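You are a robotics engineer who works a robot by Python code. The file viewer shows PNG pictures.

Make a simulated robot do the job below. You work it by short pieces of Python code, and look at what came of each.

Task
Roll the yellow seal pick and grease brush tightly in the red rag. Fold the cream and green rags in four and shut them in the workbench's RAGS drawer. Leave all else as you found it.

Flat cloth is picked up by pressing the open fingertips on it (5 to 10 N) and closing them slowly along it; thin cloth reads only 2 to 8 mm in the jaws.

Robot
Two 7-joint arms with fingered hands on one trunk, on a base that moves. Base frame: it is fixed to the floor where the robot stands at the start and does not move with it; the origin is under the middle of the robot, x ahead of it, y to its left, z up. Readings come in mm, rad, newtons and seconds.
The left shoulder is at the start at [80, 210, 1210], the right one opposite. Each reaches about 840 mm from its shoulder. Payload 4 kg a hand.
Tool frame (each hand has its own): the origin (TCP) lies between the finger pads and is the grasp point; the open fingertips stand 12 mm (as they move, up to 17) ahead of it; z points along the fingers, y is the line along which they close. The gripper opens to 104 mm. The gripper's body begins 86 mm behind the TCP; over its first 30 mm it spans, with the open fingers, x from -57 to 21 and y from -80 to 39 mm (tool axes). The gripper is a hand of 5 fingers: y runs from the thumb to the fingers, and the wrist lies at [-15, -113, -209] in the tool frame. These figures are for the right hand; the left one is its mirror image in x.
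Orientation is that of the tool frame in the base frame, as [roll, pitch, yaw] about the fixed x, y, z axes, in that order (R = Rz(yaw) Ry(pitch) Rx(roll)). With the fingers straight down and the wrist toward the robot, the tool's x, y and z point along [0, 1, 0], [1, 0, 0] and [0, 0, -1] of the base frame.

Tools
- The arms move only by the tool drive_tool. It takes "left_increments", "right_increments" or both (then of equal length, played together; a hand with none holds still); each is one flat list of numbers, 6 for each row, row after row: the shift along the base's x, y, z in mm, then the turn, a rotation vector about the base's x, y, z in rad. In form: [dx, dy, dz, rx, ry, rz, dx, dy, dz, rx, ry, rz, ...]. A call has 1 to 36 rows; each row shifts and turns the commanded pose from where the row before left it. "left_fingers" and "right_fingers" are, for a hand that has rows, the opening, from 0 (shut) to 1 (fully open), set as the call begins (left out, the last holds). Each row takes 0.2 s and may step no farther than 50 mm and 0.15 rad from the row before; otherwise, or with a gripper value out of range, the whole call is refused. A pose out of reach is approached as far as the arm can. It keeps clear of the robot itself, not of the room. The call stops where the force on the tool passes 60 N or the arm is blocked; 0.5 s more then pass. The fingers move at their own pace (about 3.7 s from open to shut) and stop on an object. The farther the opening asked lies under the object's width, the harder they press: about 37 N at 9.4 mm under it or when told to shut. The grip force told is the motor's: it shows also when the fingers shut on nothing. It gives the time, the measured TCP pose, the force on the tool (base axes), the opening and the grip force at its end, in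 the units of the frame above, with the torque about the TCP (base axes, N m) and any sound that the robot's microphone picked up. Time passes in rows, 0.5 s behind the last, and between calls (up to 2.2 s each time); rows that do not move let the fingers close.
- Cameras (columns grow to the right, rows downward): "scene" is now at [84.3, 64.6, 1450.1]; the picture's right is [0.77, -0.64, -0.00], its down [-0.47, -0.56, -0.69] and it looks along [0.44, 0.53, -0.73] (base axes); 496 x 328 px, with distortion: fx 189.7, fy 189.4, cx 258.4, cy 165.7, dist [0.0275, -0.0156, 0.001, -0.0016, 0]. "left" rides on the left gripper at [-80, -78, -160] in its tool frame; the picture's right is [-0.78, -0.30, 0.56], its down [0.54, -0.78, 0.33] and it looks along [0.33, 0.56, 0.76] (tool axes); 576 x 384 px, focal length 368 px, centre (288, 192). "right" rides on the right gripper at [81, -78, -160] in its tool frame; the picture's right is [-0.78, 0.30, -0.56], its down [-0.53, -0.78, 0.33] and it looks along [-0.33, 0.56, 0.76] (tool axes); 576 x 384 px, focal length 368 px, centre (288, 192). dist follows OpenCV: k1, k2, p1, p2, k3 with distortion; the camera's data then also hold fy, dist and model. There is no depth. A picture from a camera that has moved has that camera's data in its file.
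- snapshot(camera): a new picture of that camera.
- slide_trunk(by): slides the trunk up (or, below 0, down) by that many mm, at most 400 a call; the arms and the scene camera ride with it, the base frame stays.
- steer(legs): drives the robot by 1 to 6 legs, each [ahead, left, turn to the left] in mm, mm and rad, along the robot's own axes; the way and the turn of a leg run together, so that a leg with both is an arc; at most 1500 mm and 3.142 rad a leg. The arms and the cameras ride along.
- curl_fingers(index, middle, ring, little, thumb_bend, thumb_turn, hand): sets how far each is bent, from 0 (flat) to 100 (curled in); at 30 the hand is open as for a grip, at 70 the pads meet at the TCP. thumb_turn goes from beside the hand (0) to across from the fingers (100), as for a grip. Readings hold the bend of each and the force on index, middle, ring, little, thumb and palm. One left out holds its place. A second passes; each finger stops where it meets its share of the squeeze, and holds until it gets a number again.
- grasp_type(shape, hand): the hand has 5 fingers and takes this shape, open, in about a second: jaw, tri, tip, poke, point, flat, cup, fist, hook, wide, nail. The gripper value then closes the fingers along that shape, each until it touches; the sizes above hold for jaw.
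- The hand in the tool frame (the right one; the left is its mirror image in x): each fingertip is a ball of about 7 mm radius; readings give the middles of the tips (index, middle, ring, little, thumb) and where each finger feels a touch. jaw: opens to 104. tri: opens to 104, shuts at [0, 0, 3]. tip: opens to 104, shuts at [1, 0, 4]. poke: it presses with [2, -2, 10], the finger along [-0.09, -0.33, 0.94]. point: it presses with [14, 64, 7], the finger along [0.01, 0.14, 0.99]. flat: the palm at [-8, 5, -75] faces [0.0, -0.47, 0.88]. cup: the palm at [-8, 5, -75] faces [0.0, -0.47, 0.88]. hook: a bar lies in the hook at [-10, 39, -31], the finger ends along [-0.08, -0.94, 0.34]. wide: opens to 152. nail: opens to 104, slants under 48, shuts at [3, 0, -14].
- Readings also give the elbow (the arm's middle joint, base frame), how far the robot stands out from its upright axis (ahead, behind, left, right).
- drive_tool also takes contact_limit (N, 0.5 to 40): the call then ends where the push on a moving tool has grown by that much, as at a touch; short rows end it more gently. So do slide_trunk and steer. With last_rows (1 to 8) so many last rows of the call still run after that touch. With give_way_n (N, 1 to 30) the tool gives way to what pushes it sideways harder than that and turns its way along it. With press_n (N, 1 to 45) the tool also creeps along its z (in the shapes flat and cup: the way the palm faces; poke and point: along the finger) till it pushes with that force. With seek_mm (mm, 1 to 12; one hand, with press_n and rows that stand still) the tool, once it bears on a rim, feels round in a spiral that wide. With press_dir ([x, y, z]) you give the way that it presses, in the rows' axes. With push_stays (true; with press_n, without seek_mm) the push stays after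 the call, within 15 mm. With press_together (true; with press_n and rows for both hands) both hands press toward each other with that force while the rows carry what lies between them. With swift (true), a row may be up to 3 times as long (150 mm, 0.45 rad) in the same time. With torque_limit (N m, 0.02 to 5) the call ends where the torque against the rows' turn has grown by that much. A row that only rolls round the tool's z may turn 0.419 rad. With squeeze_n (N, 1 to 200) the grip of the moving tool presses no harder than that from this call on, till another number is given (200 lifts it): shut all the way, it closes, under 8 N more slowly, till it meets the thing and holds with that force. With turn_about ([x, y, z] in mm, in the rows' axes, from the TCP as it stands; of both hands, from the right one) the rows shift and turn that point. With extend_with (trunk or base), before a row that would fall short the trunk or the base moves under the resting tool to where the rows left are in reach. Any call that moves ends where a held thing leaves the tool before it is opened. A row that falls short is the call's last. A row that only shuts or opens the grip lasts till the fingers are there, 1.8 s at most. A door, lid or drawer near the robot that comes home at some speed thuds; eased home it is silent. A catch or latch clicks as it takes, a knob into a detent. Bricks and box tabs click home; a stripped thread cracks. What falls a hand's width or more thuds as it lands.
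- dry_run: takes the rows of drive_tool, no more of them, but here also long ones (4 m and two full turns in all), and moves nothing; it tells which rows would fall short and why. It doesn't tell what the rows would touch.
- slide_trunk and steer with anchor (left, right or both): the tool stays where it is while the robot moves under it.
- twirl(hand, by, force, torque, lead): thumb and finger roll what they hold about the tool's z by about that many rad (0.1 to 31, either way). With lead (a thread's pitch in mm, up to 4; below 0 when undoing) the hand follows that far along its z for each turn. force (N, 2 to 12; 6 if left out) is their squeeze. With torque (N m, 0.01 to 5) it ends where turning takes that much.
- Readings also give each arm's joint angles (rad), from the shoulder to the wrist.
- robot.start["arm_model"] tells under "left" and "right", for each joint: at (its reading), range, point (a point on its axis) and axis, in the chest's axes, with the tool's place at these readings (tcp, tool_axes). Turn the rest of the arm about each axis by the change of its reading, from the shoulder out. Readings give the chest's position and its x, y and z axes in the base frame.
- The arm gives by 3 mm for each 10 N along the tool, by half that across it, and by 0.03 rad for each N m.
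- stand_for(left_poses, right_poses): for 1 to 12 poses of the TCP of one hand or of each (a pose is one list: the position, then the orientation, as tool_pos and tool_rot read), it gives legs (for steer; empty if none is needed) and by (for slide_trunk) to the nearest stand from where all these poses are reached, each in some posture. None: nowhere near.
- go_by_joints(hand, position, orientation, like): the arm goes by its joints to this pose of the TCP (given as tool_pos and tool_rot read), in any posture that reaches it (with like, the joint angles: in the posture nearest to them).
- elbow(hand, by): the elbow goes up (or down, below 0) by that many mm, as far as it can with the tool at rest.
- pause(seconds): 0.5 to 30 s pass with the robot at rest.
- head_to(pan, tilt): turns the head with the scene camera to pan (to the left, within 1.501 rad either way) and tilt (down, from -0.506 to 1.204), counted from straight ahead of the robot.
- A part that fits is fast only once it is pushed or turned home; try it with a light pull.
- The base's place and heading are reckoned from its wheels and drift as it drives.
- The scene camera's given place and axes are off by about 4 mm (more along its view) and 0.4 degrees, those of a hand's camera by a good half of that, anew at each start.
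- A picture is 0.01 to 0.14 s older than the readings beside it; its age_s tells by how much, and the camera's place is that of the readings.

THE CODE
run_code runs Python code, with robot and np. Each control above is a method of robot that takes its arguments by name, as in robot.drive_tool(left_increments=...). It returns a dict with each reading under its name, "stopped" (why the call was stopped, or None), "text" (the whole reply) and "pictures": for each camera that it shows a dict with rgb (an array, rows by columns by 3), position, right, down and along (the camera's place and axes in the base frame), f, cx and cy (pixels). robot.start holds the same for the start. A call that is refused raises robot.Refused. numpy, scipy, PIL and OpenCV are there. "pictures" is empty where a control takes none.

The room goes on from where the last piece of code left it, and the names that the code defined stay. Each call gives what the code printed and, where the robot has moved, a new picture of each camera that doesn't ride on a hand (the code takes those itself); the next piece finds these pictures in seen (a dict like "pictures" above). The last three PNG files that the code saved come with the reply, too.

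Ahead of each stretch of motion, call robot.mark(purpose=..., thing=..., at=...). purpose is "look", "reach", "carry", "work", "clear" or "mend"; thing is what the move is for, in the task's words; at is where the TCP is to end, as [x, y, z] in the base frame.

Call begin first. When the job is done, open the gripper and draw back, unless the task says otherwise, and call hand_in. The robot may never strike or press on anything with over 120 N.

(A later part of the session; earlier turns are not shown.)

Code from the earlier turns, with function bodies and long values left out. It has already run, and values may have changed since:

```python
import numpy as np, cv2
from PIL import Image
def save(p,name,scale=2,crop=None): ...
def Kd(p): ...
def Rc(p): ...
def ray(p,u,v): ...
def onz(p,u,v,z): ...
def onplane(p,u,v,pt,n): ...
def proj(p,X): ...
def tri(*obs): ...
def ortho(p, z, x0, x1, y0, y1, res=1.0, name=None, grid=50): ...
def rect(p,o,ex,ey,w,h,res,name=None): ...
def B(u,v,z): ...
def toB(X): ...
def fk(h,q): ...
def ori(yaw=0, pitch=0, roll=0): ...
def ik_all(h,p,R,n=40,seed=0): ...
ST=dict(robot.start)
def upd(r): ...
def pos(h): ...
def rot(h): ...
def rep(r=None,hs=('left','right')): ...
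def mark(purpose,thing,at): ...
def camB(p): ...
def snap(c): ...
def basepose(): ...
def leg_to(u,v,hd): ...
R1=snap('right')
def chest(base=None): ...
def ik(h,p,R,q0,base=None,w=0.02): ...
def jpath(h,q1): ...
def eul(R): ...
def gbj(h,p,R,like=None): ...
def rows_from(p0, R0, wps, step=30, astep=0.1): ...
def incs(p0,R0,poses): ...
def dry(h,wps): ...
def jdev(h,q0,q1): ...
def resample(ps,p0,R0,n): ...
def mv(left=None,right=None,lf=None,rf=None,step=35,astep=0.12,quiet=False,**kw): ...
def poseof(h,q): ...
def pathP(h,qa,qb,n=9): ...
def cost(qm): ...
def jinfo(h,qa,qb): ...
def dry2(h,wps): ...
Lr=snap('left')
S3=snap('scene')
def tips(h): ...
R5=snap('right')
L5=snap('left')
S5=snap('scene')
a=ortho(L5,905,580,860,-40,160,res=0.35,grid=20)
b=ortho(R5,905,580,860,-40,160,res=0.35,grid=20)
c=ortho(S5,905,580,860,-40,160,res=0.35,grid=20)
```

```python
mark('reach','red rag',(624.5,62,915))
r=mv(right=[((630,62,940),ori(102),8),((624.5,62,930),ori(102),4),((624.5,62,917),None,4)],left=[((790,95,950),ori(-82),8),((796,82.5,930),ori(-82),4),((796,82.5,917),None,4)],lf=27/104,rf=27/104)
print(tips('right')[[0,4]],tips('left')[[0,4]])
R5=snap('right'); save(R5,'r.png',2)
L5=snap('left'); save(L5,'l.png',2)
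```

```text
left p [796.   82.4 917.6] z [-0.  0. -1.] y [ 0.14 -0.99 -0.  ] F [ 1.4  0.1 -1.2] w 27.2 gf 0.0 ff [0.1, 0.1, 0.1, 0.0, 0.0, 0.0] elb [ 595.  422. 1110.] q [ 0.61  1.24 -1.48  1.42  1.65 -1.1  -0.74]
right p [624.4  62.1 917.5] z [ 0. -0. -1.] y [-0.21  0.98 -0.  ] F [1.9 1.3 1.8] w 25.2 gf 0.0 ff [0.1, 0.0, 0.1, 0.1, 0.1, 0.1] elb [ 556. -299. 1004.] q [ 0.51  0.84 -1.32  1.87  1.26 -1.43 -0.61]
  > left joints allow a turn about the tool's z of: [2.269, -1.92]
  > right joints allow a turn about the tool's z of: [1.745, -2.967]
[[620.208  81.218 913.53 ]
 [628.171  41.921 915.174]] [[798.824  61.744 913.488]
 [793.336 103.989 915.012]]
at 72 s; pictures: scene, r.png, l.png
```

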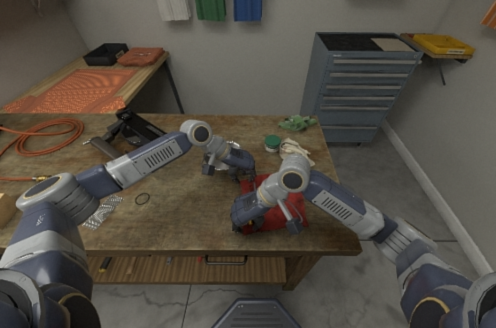

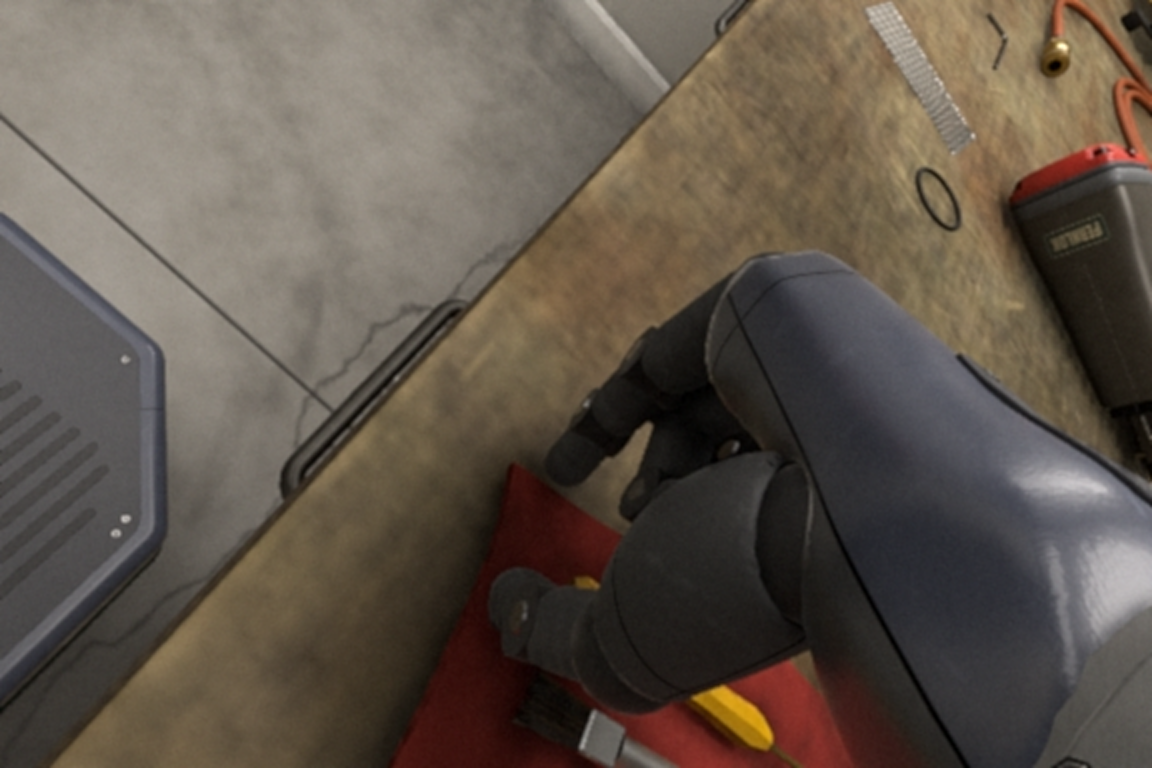

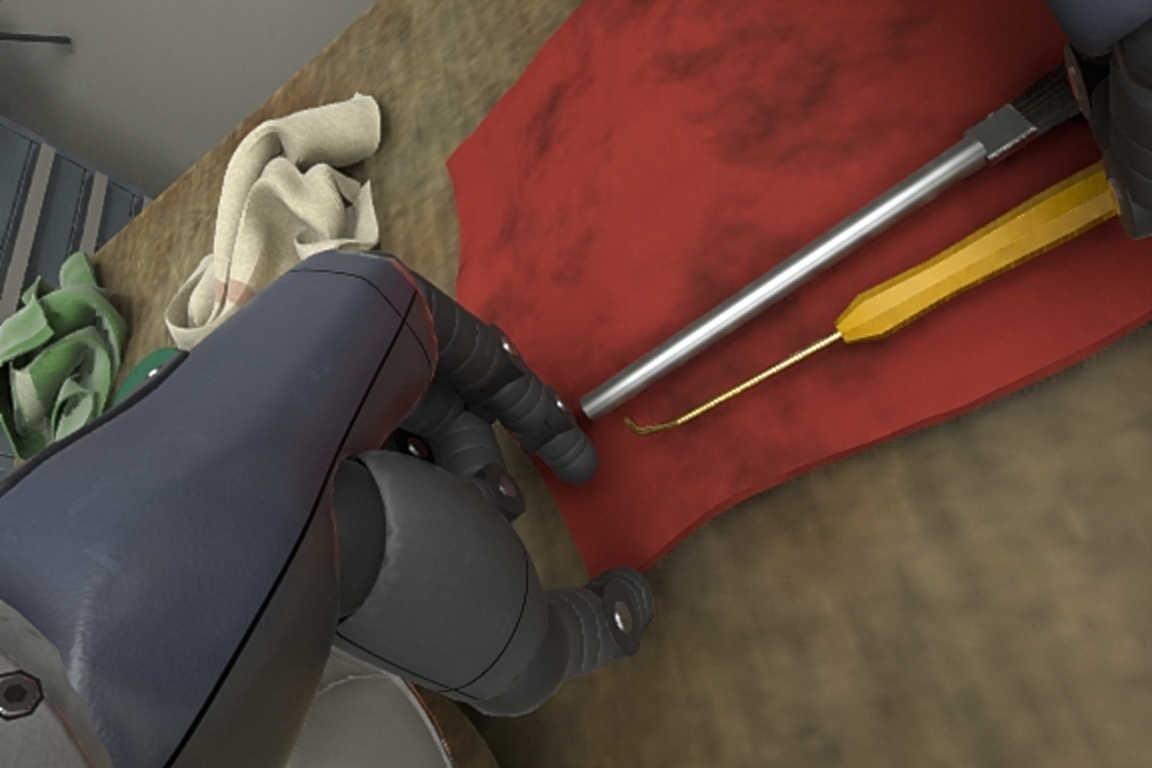

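```python
r=mv(right=[((624.5,62,912),ori(102),3)],left=[((796,82.5,912),ori(-82,5),3)])
r=mv(right=[(None,None,5)],left=[(None,None,5)],press_n=6)
print(tips('right')[[0,4]],tips('left')[[0,4]])
r=mv(right=[(None,None,8)],left=[(None,None,8)],press_n=6,lf=0,rf=0,squeeze_n=12)
print(tips('right')[[0,4]],tips('left')[[0,4]])
R5=snap('right'); save(R5,'r.png',2)
L5=snap('left'); save(L5,'l.png',2)
```

```text
left p [796.   81.9 914.7] z [ 0.02 -0.09 -1.  ] y [ 0.14 -0.99  0.09] F [-1.6  3.4  6.2] w 26.4 gf 0.1 ff [0.0, 0.0, 0.1, 0.1, 7.1, 0.0] elb [ 579.  429. 1091.] q [ 0.66  1.18 -1.46  1.43  1.67 -1.07 -0.82]
right p [624.1  62.1 913.8] z [ 0.  0. -1.] y [-0.21  0.98  0.  ] F [2.2 1.1 6.6] w 26.4 gf 0.0 ff [0.0, 0.0, 0.1, 0.0, 0.0, 0.1] elb [ 553. -299. 1001.] q [ 0.52  0.82 -1.33  1.87  1.25 -1.42 -0.62]
  > left joints allow a turn about the tool's z of: [2.269, -3.491]
  > right joints allow a turn about the tool's z of: [1.745, -2.967]
left p [796.   82.  914.2] z [ 0.02 -0.09 -1.  ] y [ 0.14 -0.99  0.09] F [0.9 2.9 3.4] w 28.2 gf 0.0 ff [0.0, 0.0, 0.0, 0.1, 4.5, 0.0] elb [ 580.  429. 1091.] q [ 0.66  1.18 -1.46  1.43  1.67 -1.07 -0.81]
right p [624.1  62.3 914.2] z [ 0.  0. -1.] y [-0.21  0.98  0.  ] F [2.1 0.9 3.9] w 26.4 gf 0.0 ff [0.0, 0.1, 0.0, 0.0, 0.1, 0.0] elb [ 553. -299. 1001.] q [ 0.52  0.82 -1.32  1.87  1.26 -1.42 -0.62]
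  > left joints allow a turn about the tool's z of: [2.269, -3.491]
  > right joints allow a turn about the tool's z of: [1.745, -2.967]
[[619.973  81.447 910.331]
 [629.402  41.024 910.467]] [[798.992  62.208 911.202]
 [792.571 103.349 909.728]]
left p [796.   81.5 914. ] z [ 0.02 -0.09 -1.  ] y [ 0.14 -0.99  0.1 ] F [0.2 0.3 5.6] w 0.0 gf 12.0 ff [0.0, 0.0, 0.0, 0.0, 2.4, 0.0] elb [ 579.  429. 1090.] q [ 0.66  1.17 -1.46  1.43  1.67 -1.07 -0.82]
right p [624.2  61.6 913.9] z [ 0.  0. -1.] y [-0.21  0.98  0.  ] F [0.9 0.1 7.4] w 0.0 gf 12.4 ff [0.0, 0.1, 0.0, 0.1, 0.0, 0.0] elb [ 553. -299. 1000.] q [ 0.52  0.82 -1.32  1.87  1.26 -1.42 -0.62]
  > left joints allow a turn about the tool's z of: [2.269, -3.491]
  > right joints allow a turn about the tool's z of: [1.745, -2.967]
[[621.034  65.461 909.911]
 [627.831  50.341 911.16 ]] [[795.664  76.017 910.294]
 [793.798  92.458 909.915]]
at 77 s; pictures: scene, r.png, l.png
```

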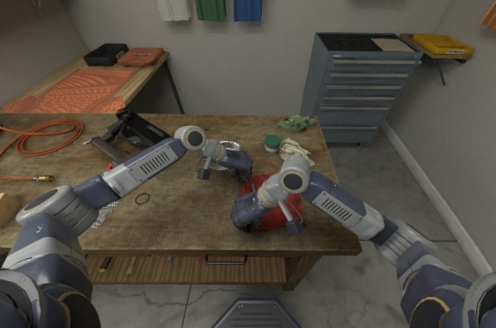

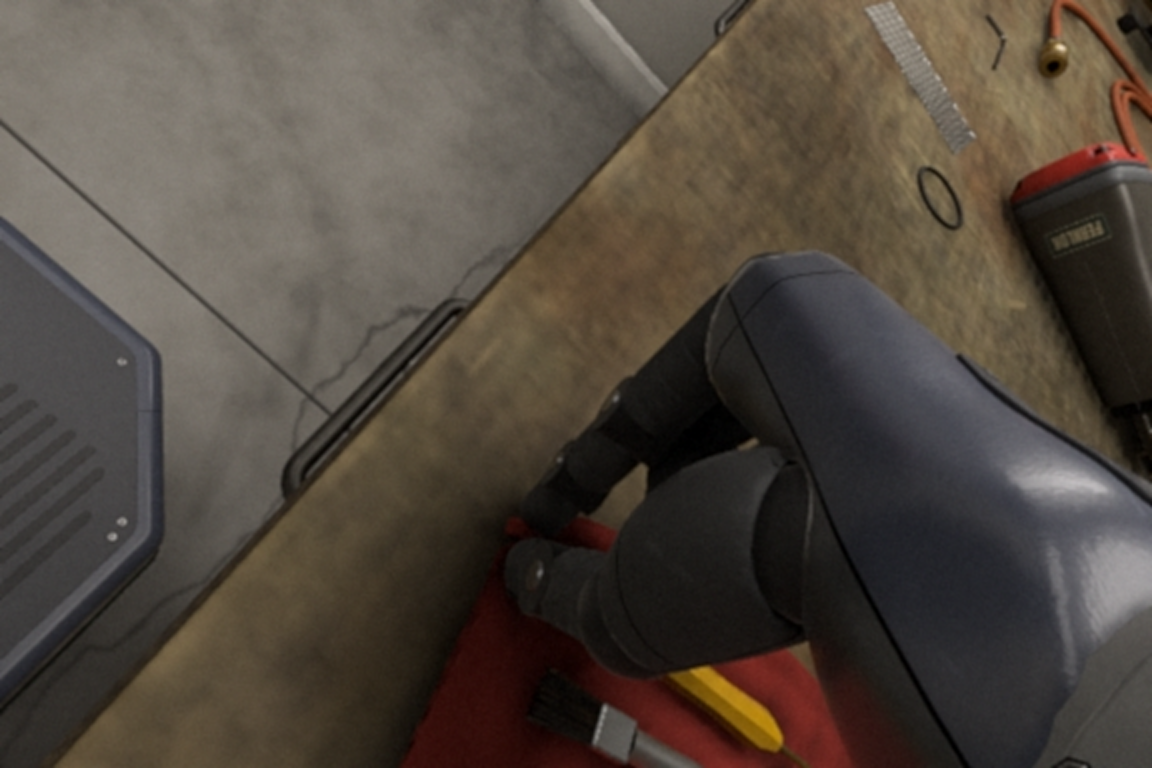

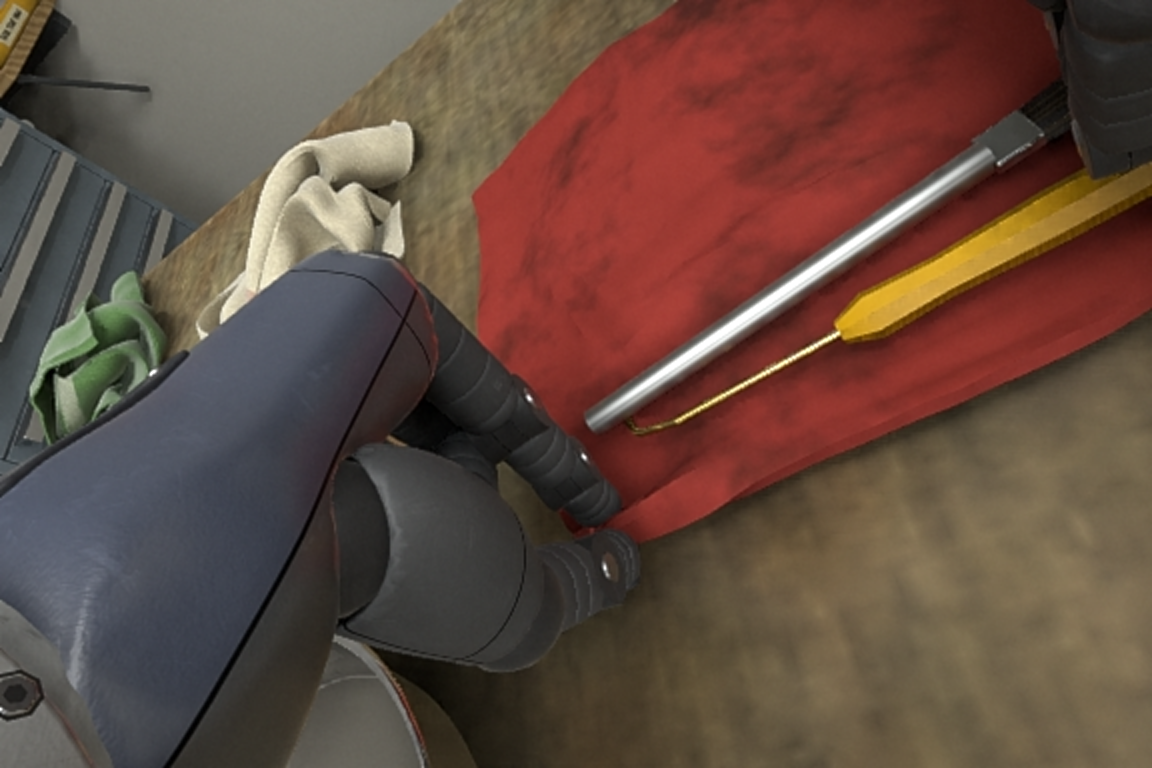

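```python
pr,pl=pos('right'),pos('left')
mark('work','red rag',pr+[-2,-8,28])
r=mv(right=[(pr+[-1,0,12],None,2),(pr+[-2,-8,28],None,3)],left=[(pl+[1,0,12],None,2),(pl+[3,-12,28],None,3)])
R5=snap('right'); save(R5,'r.png',2)
L5=snap('left'); save(L5,'l.png',2)
S5=snap('scene'); save(S5,'s.png',8,(200,150,330,260))
```

```text
left p [798.6  69.8 939.4] z [ 0.01 -0.09 -1.  ] y [ 0.14 -0.99  0.09] F [0.3 0.2 0.2] w 0.0 gf 12.5 ff [0.1, 0.1, 0.0, 0.0, 0.0, 0.0] elb [ 591.  423. 1102.] q [ 0.62  1.22 -1.42  1.44  1.68 -1.09 -0.76]
right p [622.2  54.1 939.9] z [ 0.    0.01 -1.  ] y [-0.21  0.98  0.01] F [1.1 0.8 0.3] w 0.0 gf 12.0 ff [0.1, 0.0, 0.0, 0.1, 0.0, 0.0] elb [ 560. -302. 1009.] q [ 0.52  0.87 -1.27  1.91  1.31 -1.48 -0.58]
  > left joints allow a turn about the tool's z of: [2.269, -3.491]
  > right joints allow a turn about the tool's z of: [1.571, -2.967]
at 78 s; pictures: scene, r.png, l.png, s.png
```

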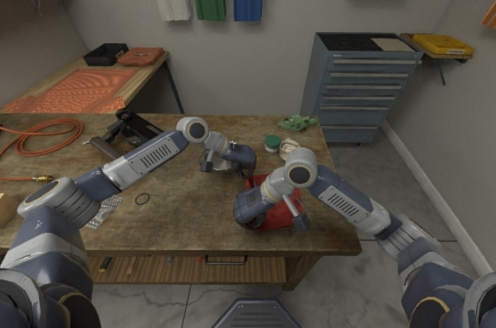

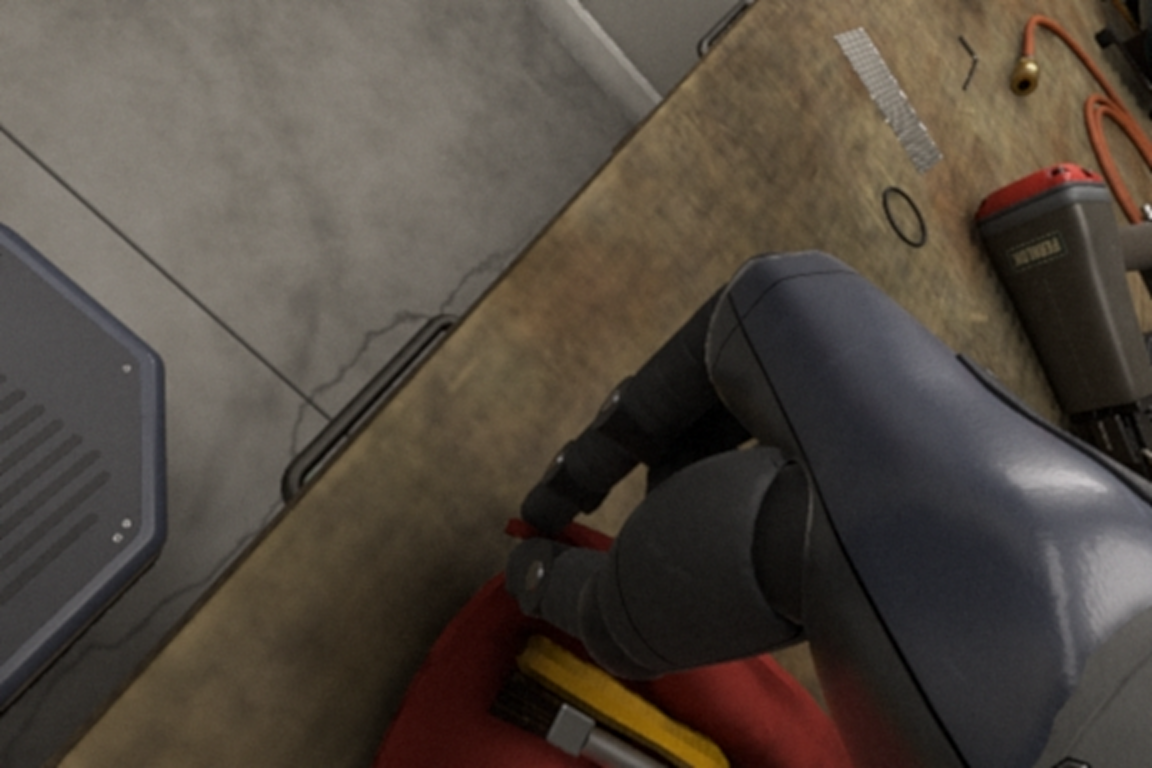

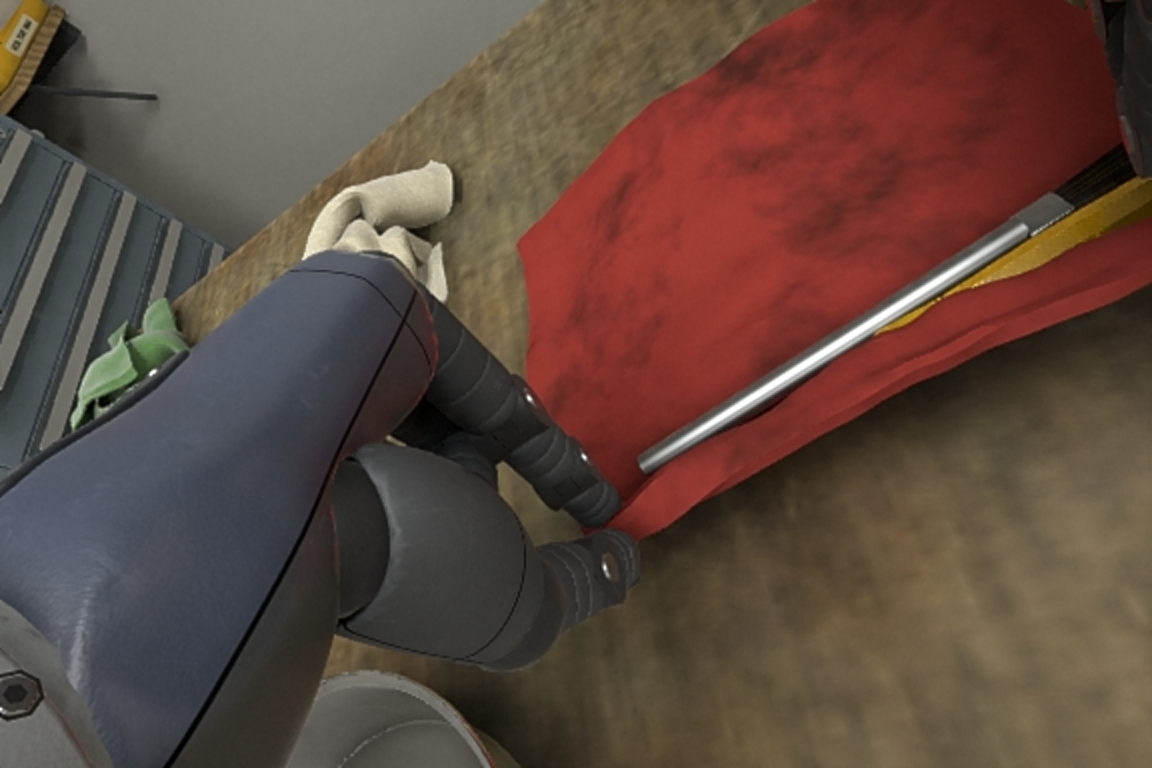

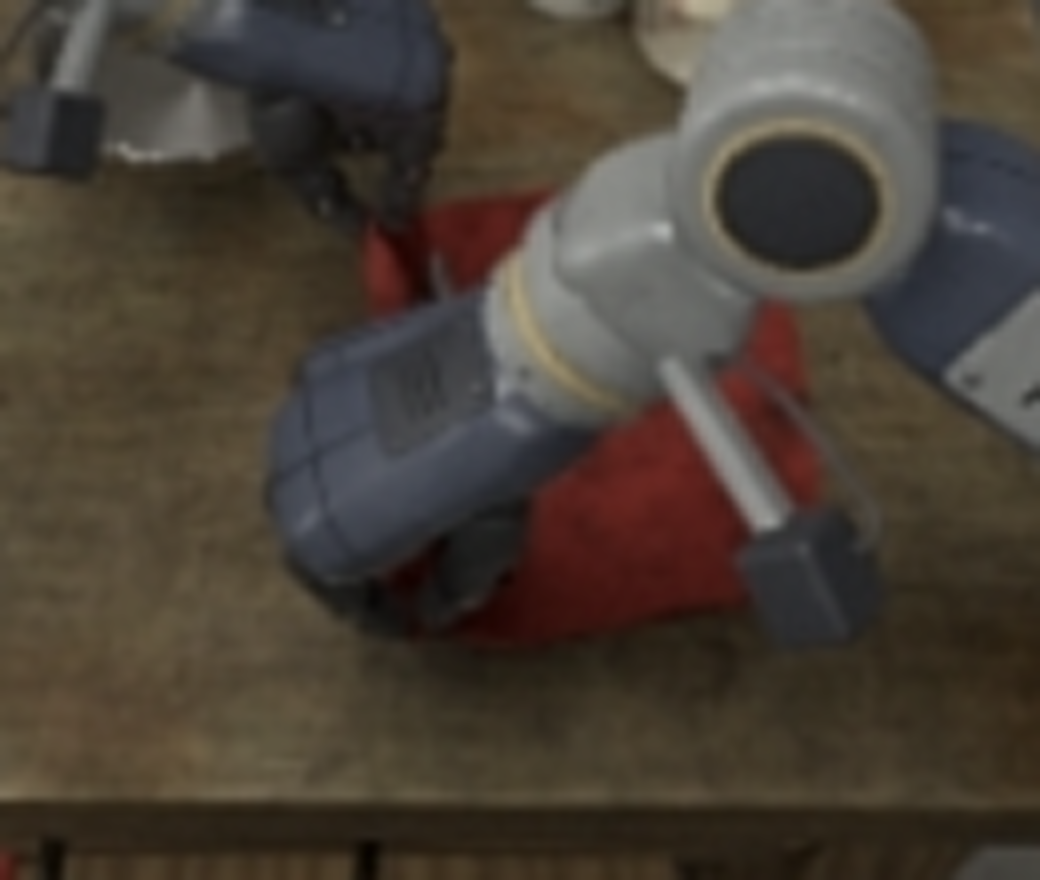

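```python
print('brush end',onz(L5,645/2,467/2,907),'ferrule',onz(L5,1025/2,228/2,907),onz(R5,585/2,738/2,907),'bristle',onz(R5,505/2,698/2,907),'butt',onz(R5,528/2,652/2,909))
a=ortho(L5,907,580,860,-140,120,res=0.35,grid=20); b=ortho(R5,907,580,860,-40,120,res=0.35,grid=20)
Image.fromarray(np.hstack([a,b])).save('a.png')
print(tips('right')[[0,4]],tips('left')[[0,4]])
```

```text
brush end [795.113  43.187 907.   ] ferrule [675.02   24.715 907.   ] [675.66   25.557 907.   ] bristle [647.716  19.932 907.   ] butt [646.109  33.111 909.   ]
[[619.01   57.972 935.92 ]
 [625.807  42.85  937.136]] [[798.28   64.333 935.68 ]
 [796.412  80.775 935.35 ]]
at 78 s; pictures: a.png
```

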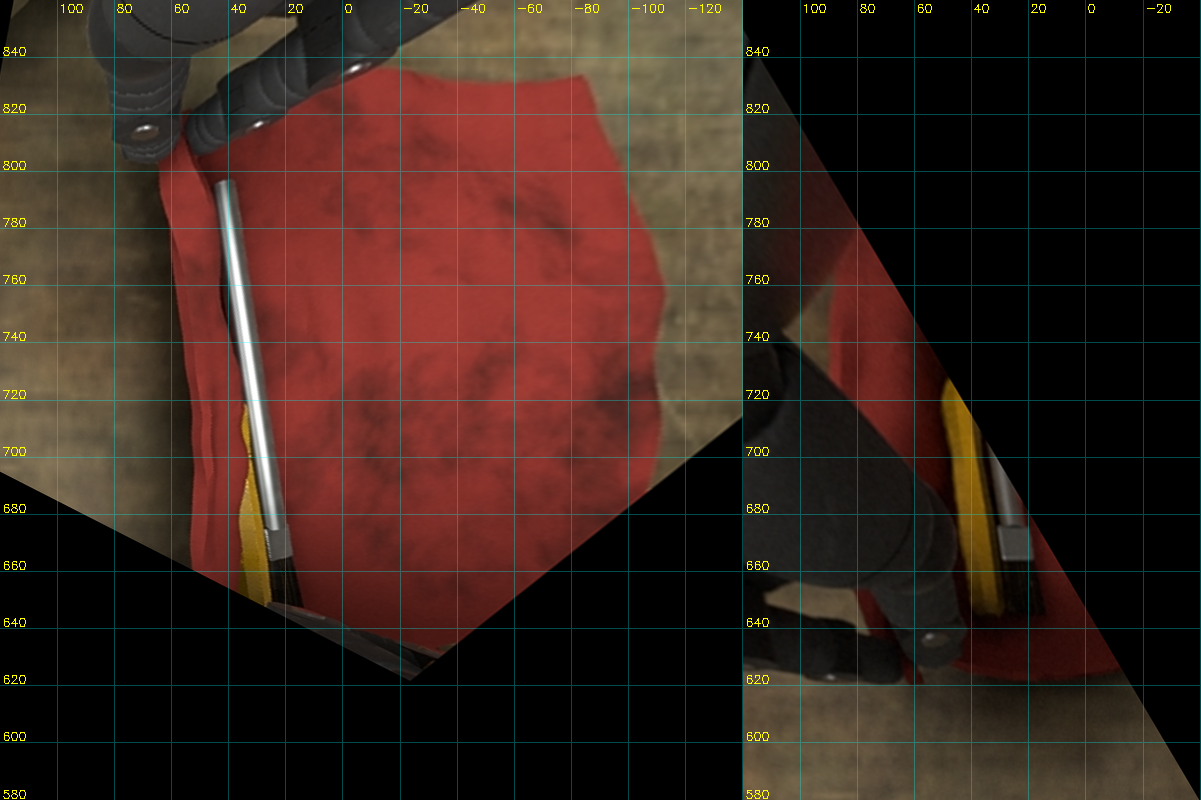

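```python
mark('work','red rag',(628,-2,922))
r=mv(right=[((625,32,938),ori(101,12),3),((627,12,932),ori(100,24),3),((628,-2,922),ori(100,35),3)],left=[((801,52,938),ori(-81,-6),3),((804,34,932),ori(-81,-18),3),((806,20,922),ori(-81,-28),3)])
print(tips('right')[[0,4]],tips('left')[[0,4]])
R5=snap('right'); save(R5,'r.png',2)
L5=snap('left'); save(L5,'l.png',2)
S5=snap('scene'); save(S5,'s.png',8,(200,150,330,260))
```

```text
left p [806.4  19.4 922.1] z [-0.07  0.46 -0.88] y [ 0.14 -0.87 -0.47] F [1.  1.8 0.7] w 0.0 gf 11.6 ff [0.0, 0.0, 0.0, 0.1, 0.1, 0.0] elb [ 670.  285. 1179.] q [ 0.07  1.47 -1.59  1.06  1.55 -1.36 -0.43]
right p [628.8  -2.5 921.9] z [-0.1   0.56 -0.82] y [-0.14  0.81  0.57] F [ 0.1 -1.8  1.7] w 0.0 gf 12.1 ff [0.0, 0.0, 0.0, 0.0, 0.1, 0.1] elb [ 406. -293.  934.] q [ 1.14  0.43 -1.32  1.75  1.67 -1.57 -1.29]
  > left joints allow a turn about the tool's z of: [0.873, -2.618]
  > right joints allow a turn about the tool's z of: [0.349, -2.443]
[[626.85    3.869 921.629]
 [630.832 -10.011 913.386]] [[804.99   18.067 916.66 ]
 [803.43   29.666 924.691]]
at 81 s; pictures: scene, r.png, l.png, s.png
```

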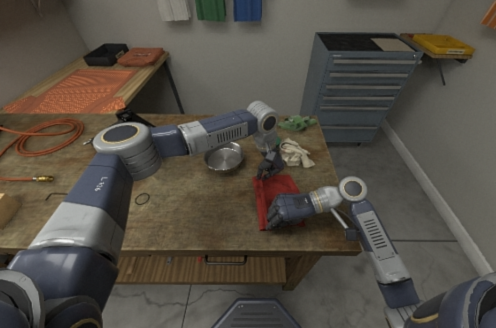

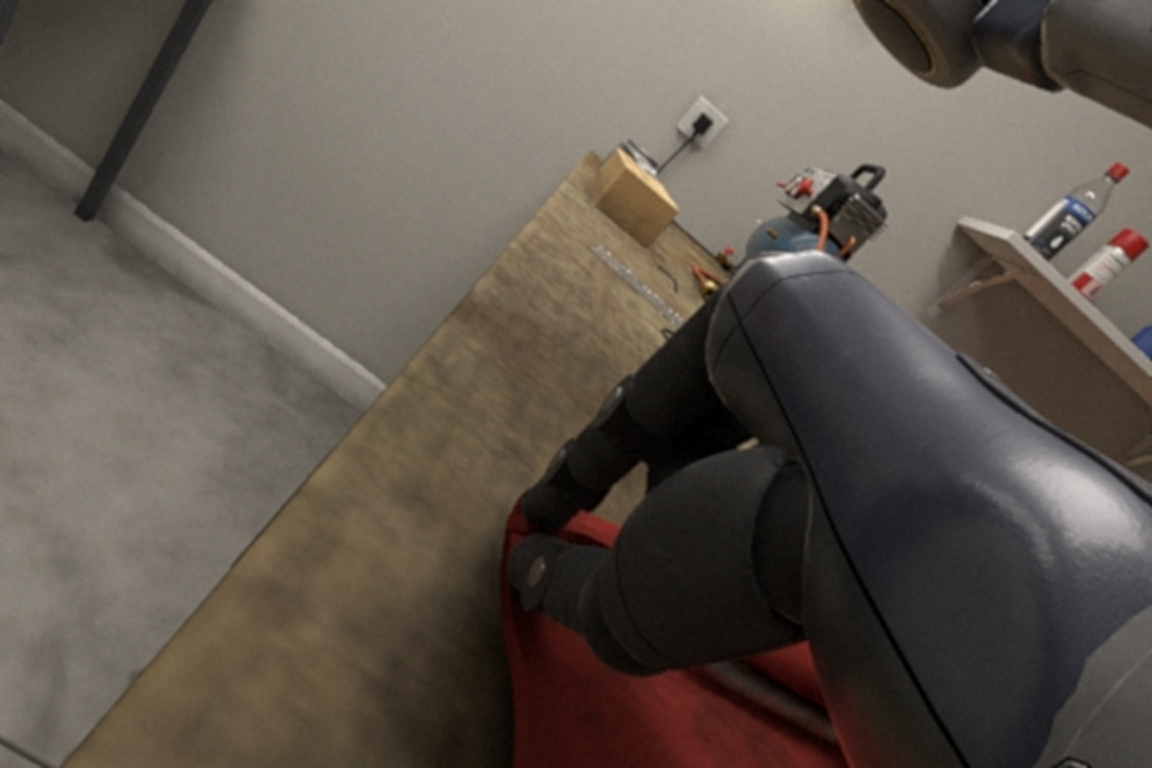

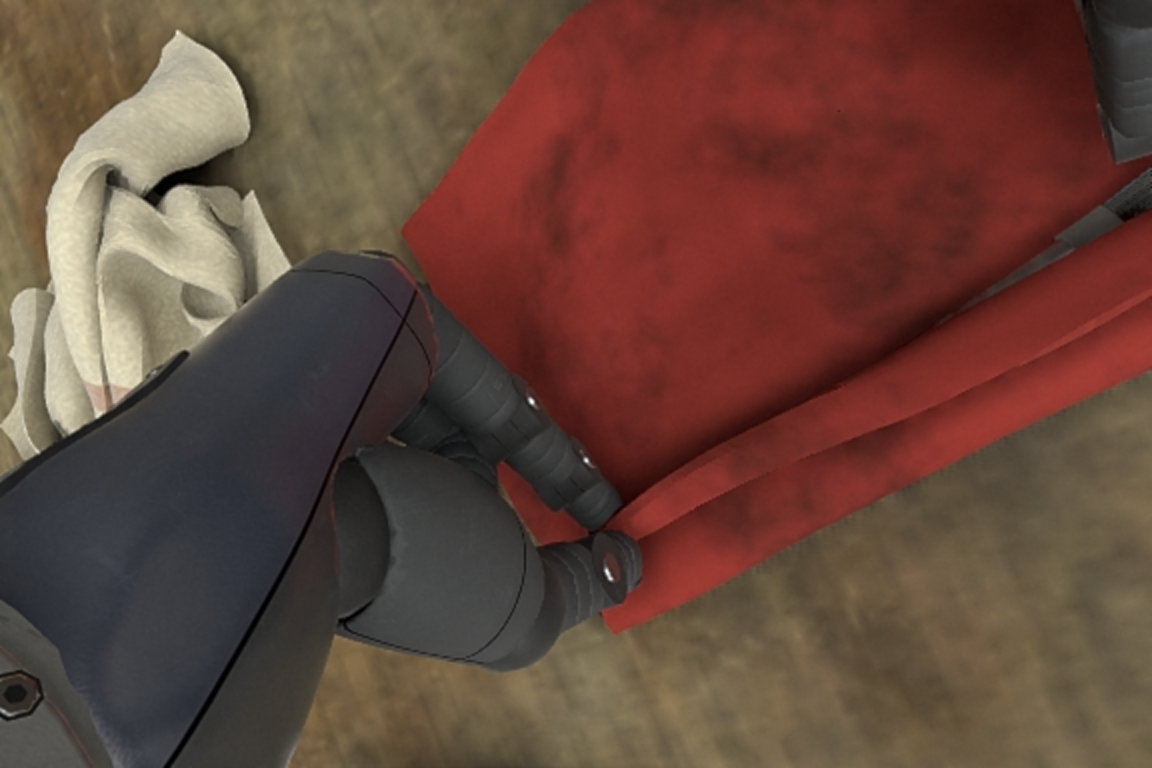

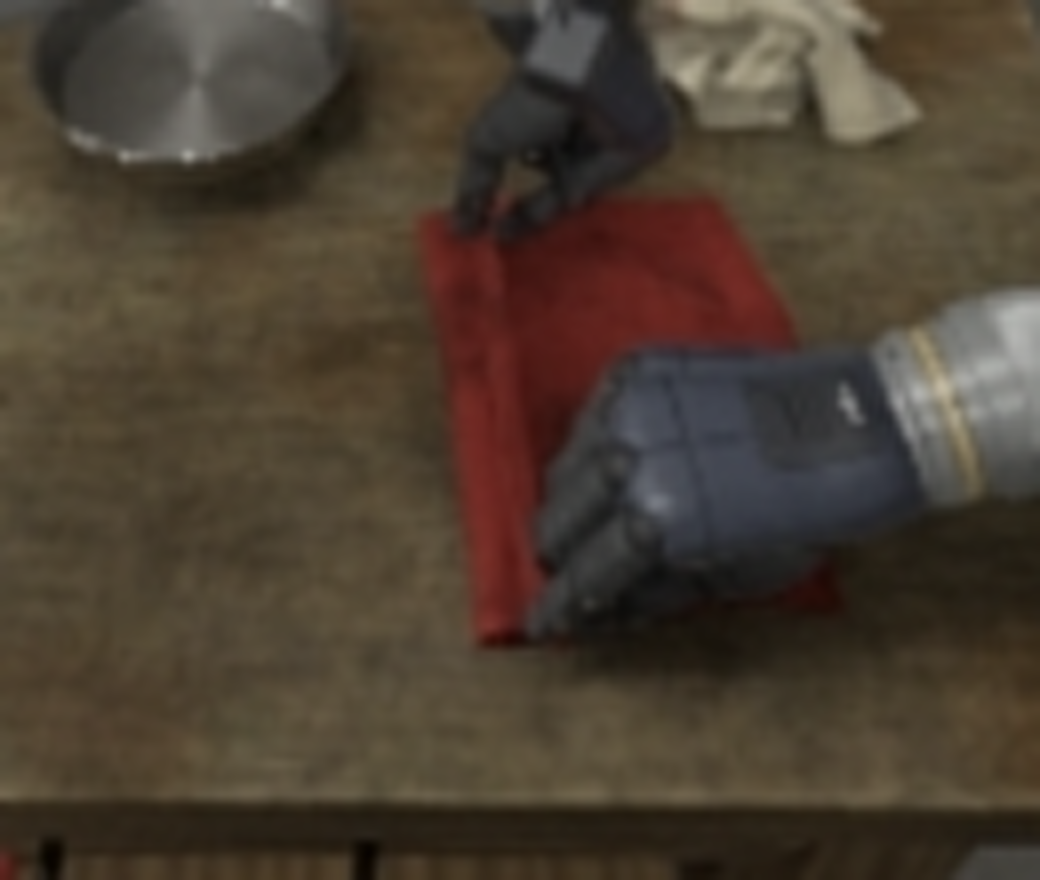

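```python
print('ferrule',onz(L5,1075/2,232/2,908),'rear',onz(L5,617/2,632/2,910),onz(L5,1150/2,370/2,910),'tube',onz(R5,770/2,695/2,907))
a=ortho(L5,912,580,860,-140,120,res=0.35,grid=20); b=ortho(R5,907,580,860,-80,80,res=0.35,grid=20);c=ortho(S5,912,580,860,-140,120,res=0.35,grid=20)
Image.fromarray(np.hstack([a,b,c])).save('a.png')
```

```text
ferrule [678.03    0.474 908.   ] rear [817.335  52.083 910.   ] [677.553  33.829 910.   ] tube [721.46   13.744 907.   ]
at 81 s; pictures: a.png
```

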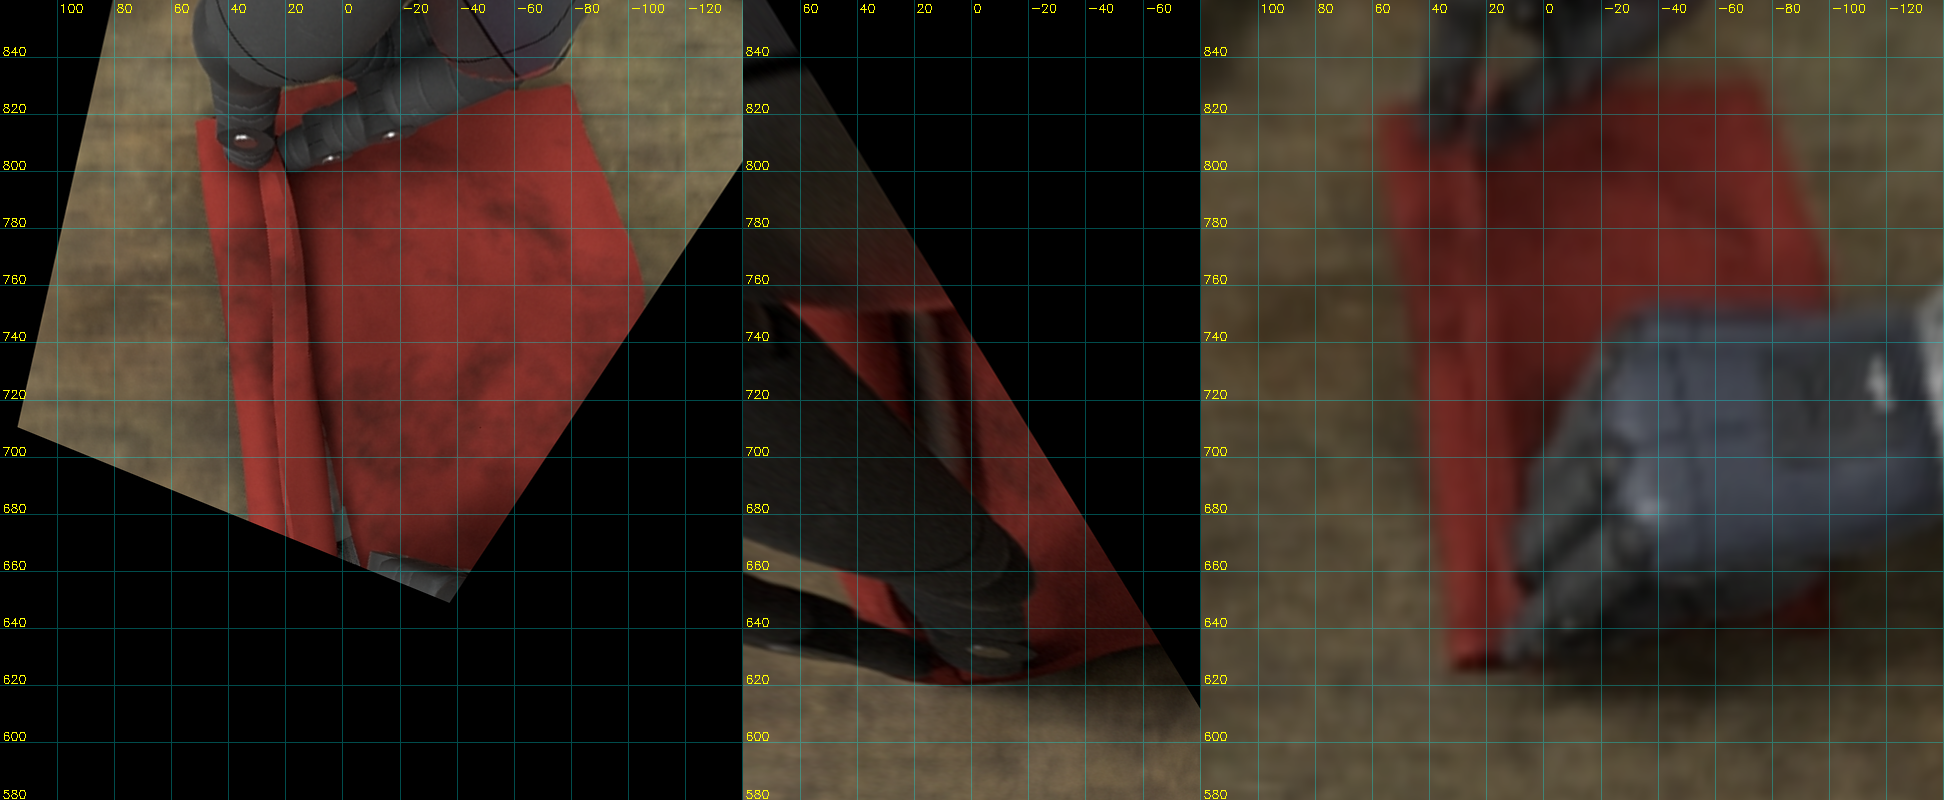

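```python
mark('work','red rag',(630,-17,920))
r=mv(right=[((630,-17,920),ori(100,35),3)],left=[((808,6,917),ori(-81,-28),3)])
L5=snap('left'); save(L5,'l0.png',2)
pr,pl=pos('right'),pos('left')
mark('clear','red rag',(632,-62,950))
r=mv(right=[(pr+[0,0,2],None,2),(pr+[2,-18,10],None,2),((634,-62,950),ori(99,20),4)],left=[(pl+[0,0,3],None,2),(pl+[2,-16,13],None,2),((805,-15,965),ori(-81,-10),4)],lf=12/104,rf=12/104)
R5=snap('right'); save(R5,'r.png',2)
L5=snap('left'); save(L5,'l.png',2)
```

```text
left p [807.5   6.6 917.2] z [-0.07  0.47 -0.88] y [ 0.14 -0.87 -0.47] F [1.8 1.2 1.9] w 0.0 gf 11.5 ff [0.0, 0.0, 0.0, 0.0, 0.0, 0.0] elb [ 671.  272. 1176.] q [ 0.02  1.46 -1.58  1.01  1.55 -1.36 -0.44]
right p [629.2 -16.3 920.3] z [-0.1   0.57 -0.82] y [-0.14  0.8   0.58] F [1.9 1.2 0.8] w 0.0 gf 11.8 ff [0.0, 0.1, 0.0, 0.1, 0.1, 0.0] elb [ 401. -293.  934.] q [ 1.18  0.42 -1.31  1.73  1.68 -1.61 -1.32]
  > left joints allow a turn about the tool's z of: [0.698, -2.618]
  > right joints allow a turn about the tool's z of: [3.491, -2.269]
left p [805.1 -14.7 964.6] z [-0.02  0.17 -0.98] y [ 0.15 -0.97 -0.17] F [ 0.  -0.8  0.4] w 11.2 gf 0.2 ff [0.0, 0.1, 0.0, 0.0, 0.1, 0.0] elb [ 661.  325. 1170.] q [ 0.21  1.45 -1.46  1.22  1.61 -1.2  -0.44]
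right p [634.1 -61.8 950.1] z [-0.05  0.33 -0.94] y [-0.14  0.93  0.34] F [1.3 0.6 0.2] w 11.4 gf 0.1 ff [0.1, 0.1, 0.0, 0.0, 0.1, 0.0] elb [ 432. -345.  967.] q [ 1.13  0.65 -1.25  1.88  1.65 -1.64 -1.08]
  > left joints allow a turn about the tool's z of: [1.222, -2.967]
  > right joints allow a turn about the tool's z of: [3.665, -2.618]
at 84 s; pictures: scene, l0.png, r.png, l.png
```

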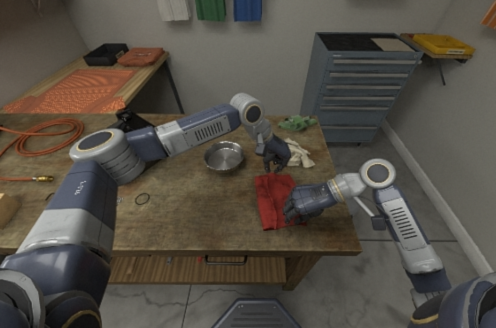

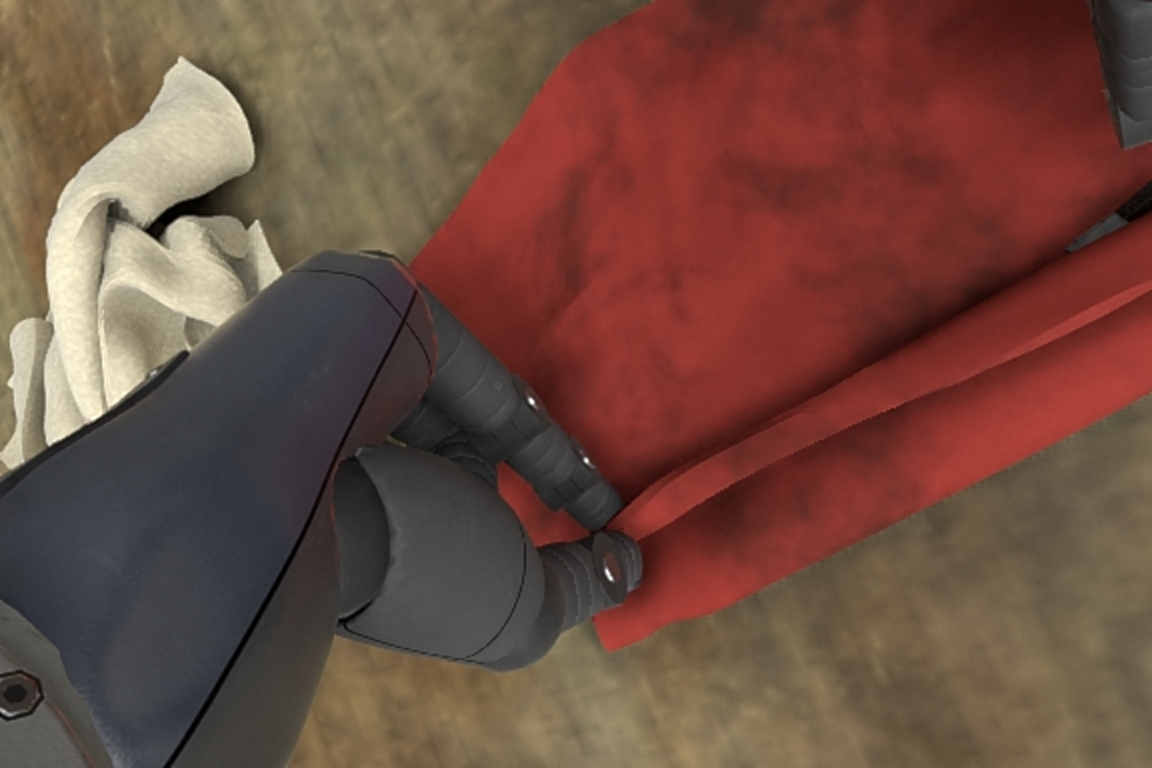

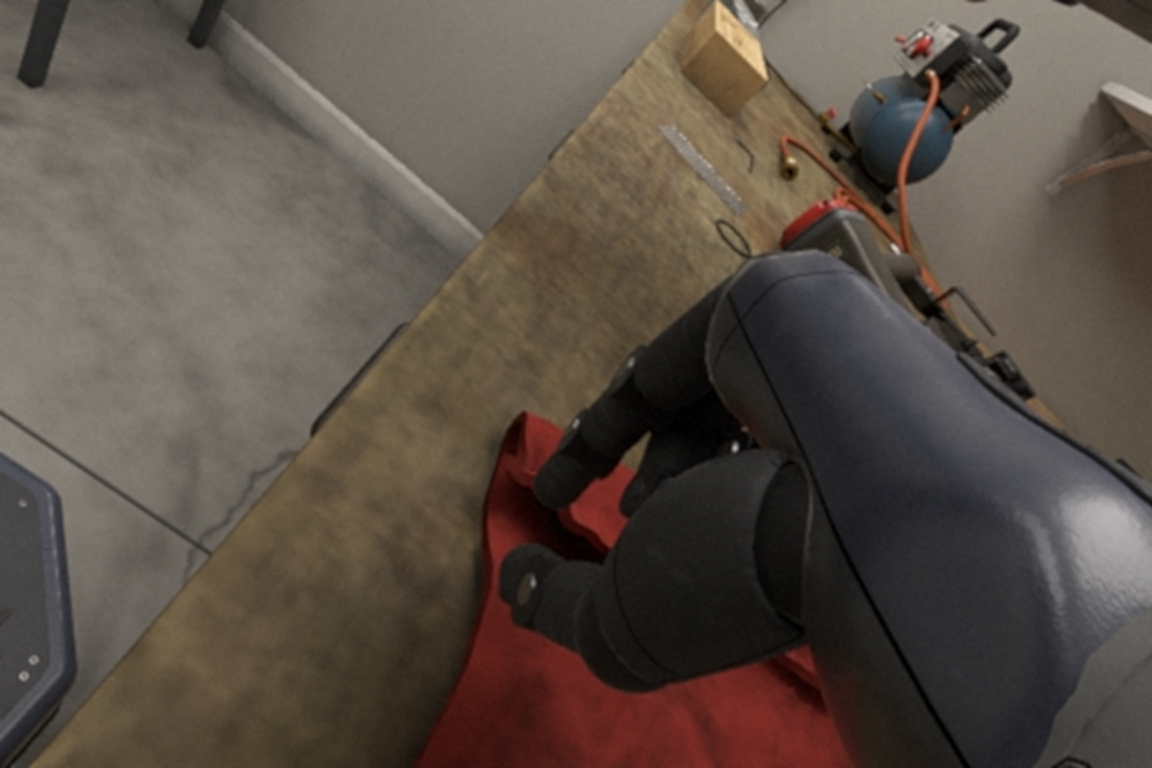

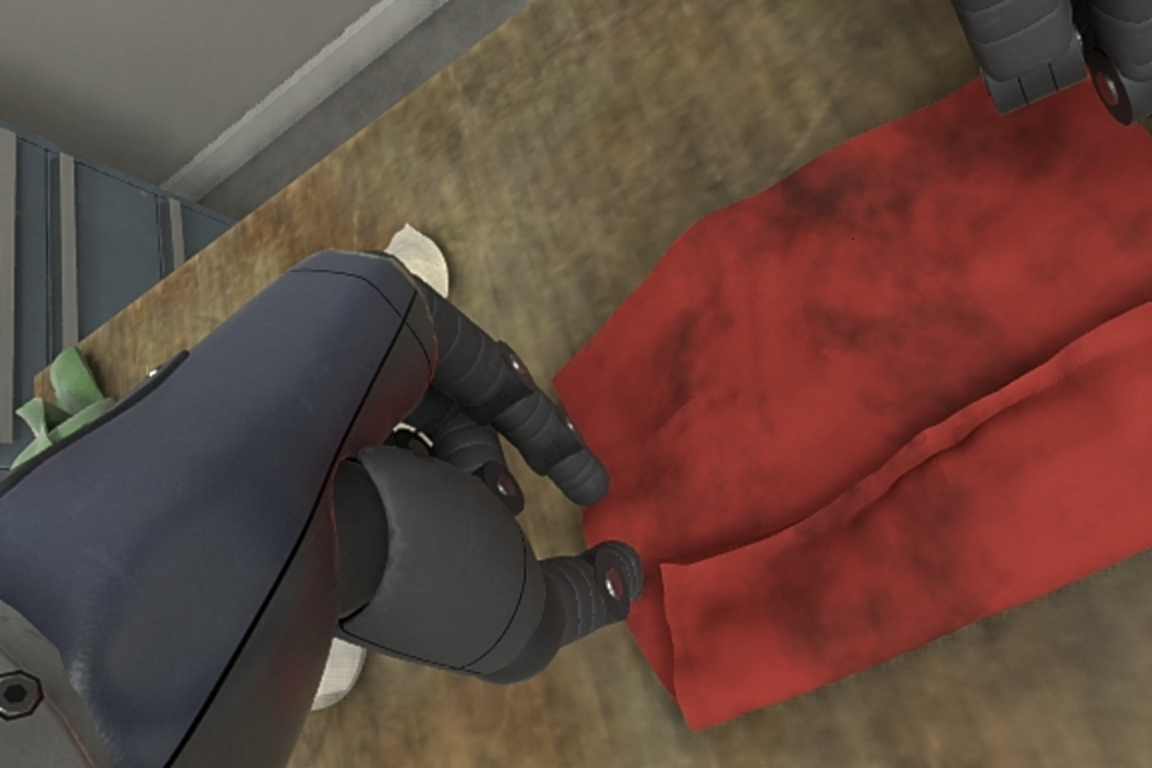

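```python
S5=snap('scene')
a=ortho(L5,912,580,860,-140,80,res=0.35,grid=20); b=ortho(R5,912,580,860,-100,60,res=0.35,grid=20);c=ortho(S5,912,580,860,-140,80,res=0.35,grid=20)
Image.fromarray(np.hstack([a,b,c])).save('a.png')
def boost(p,g=0.6):
    q=dict(p); q['rgb']=(255*(p['rgb']/255.)**g).astype(np.uint8); return q
save(boost(R5),'r.png',5,(220,180,440,384))
save(boost(S5),'s.png',10,(230,160,330,245))
```

```text
at 84 s; pictures: a.png, r.png, s.png
```

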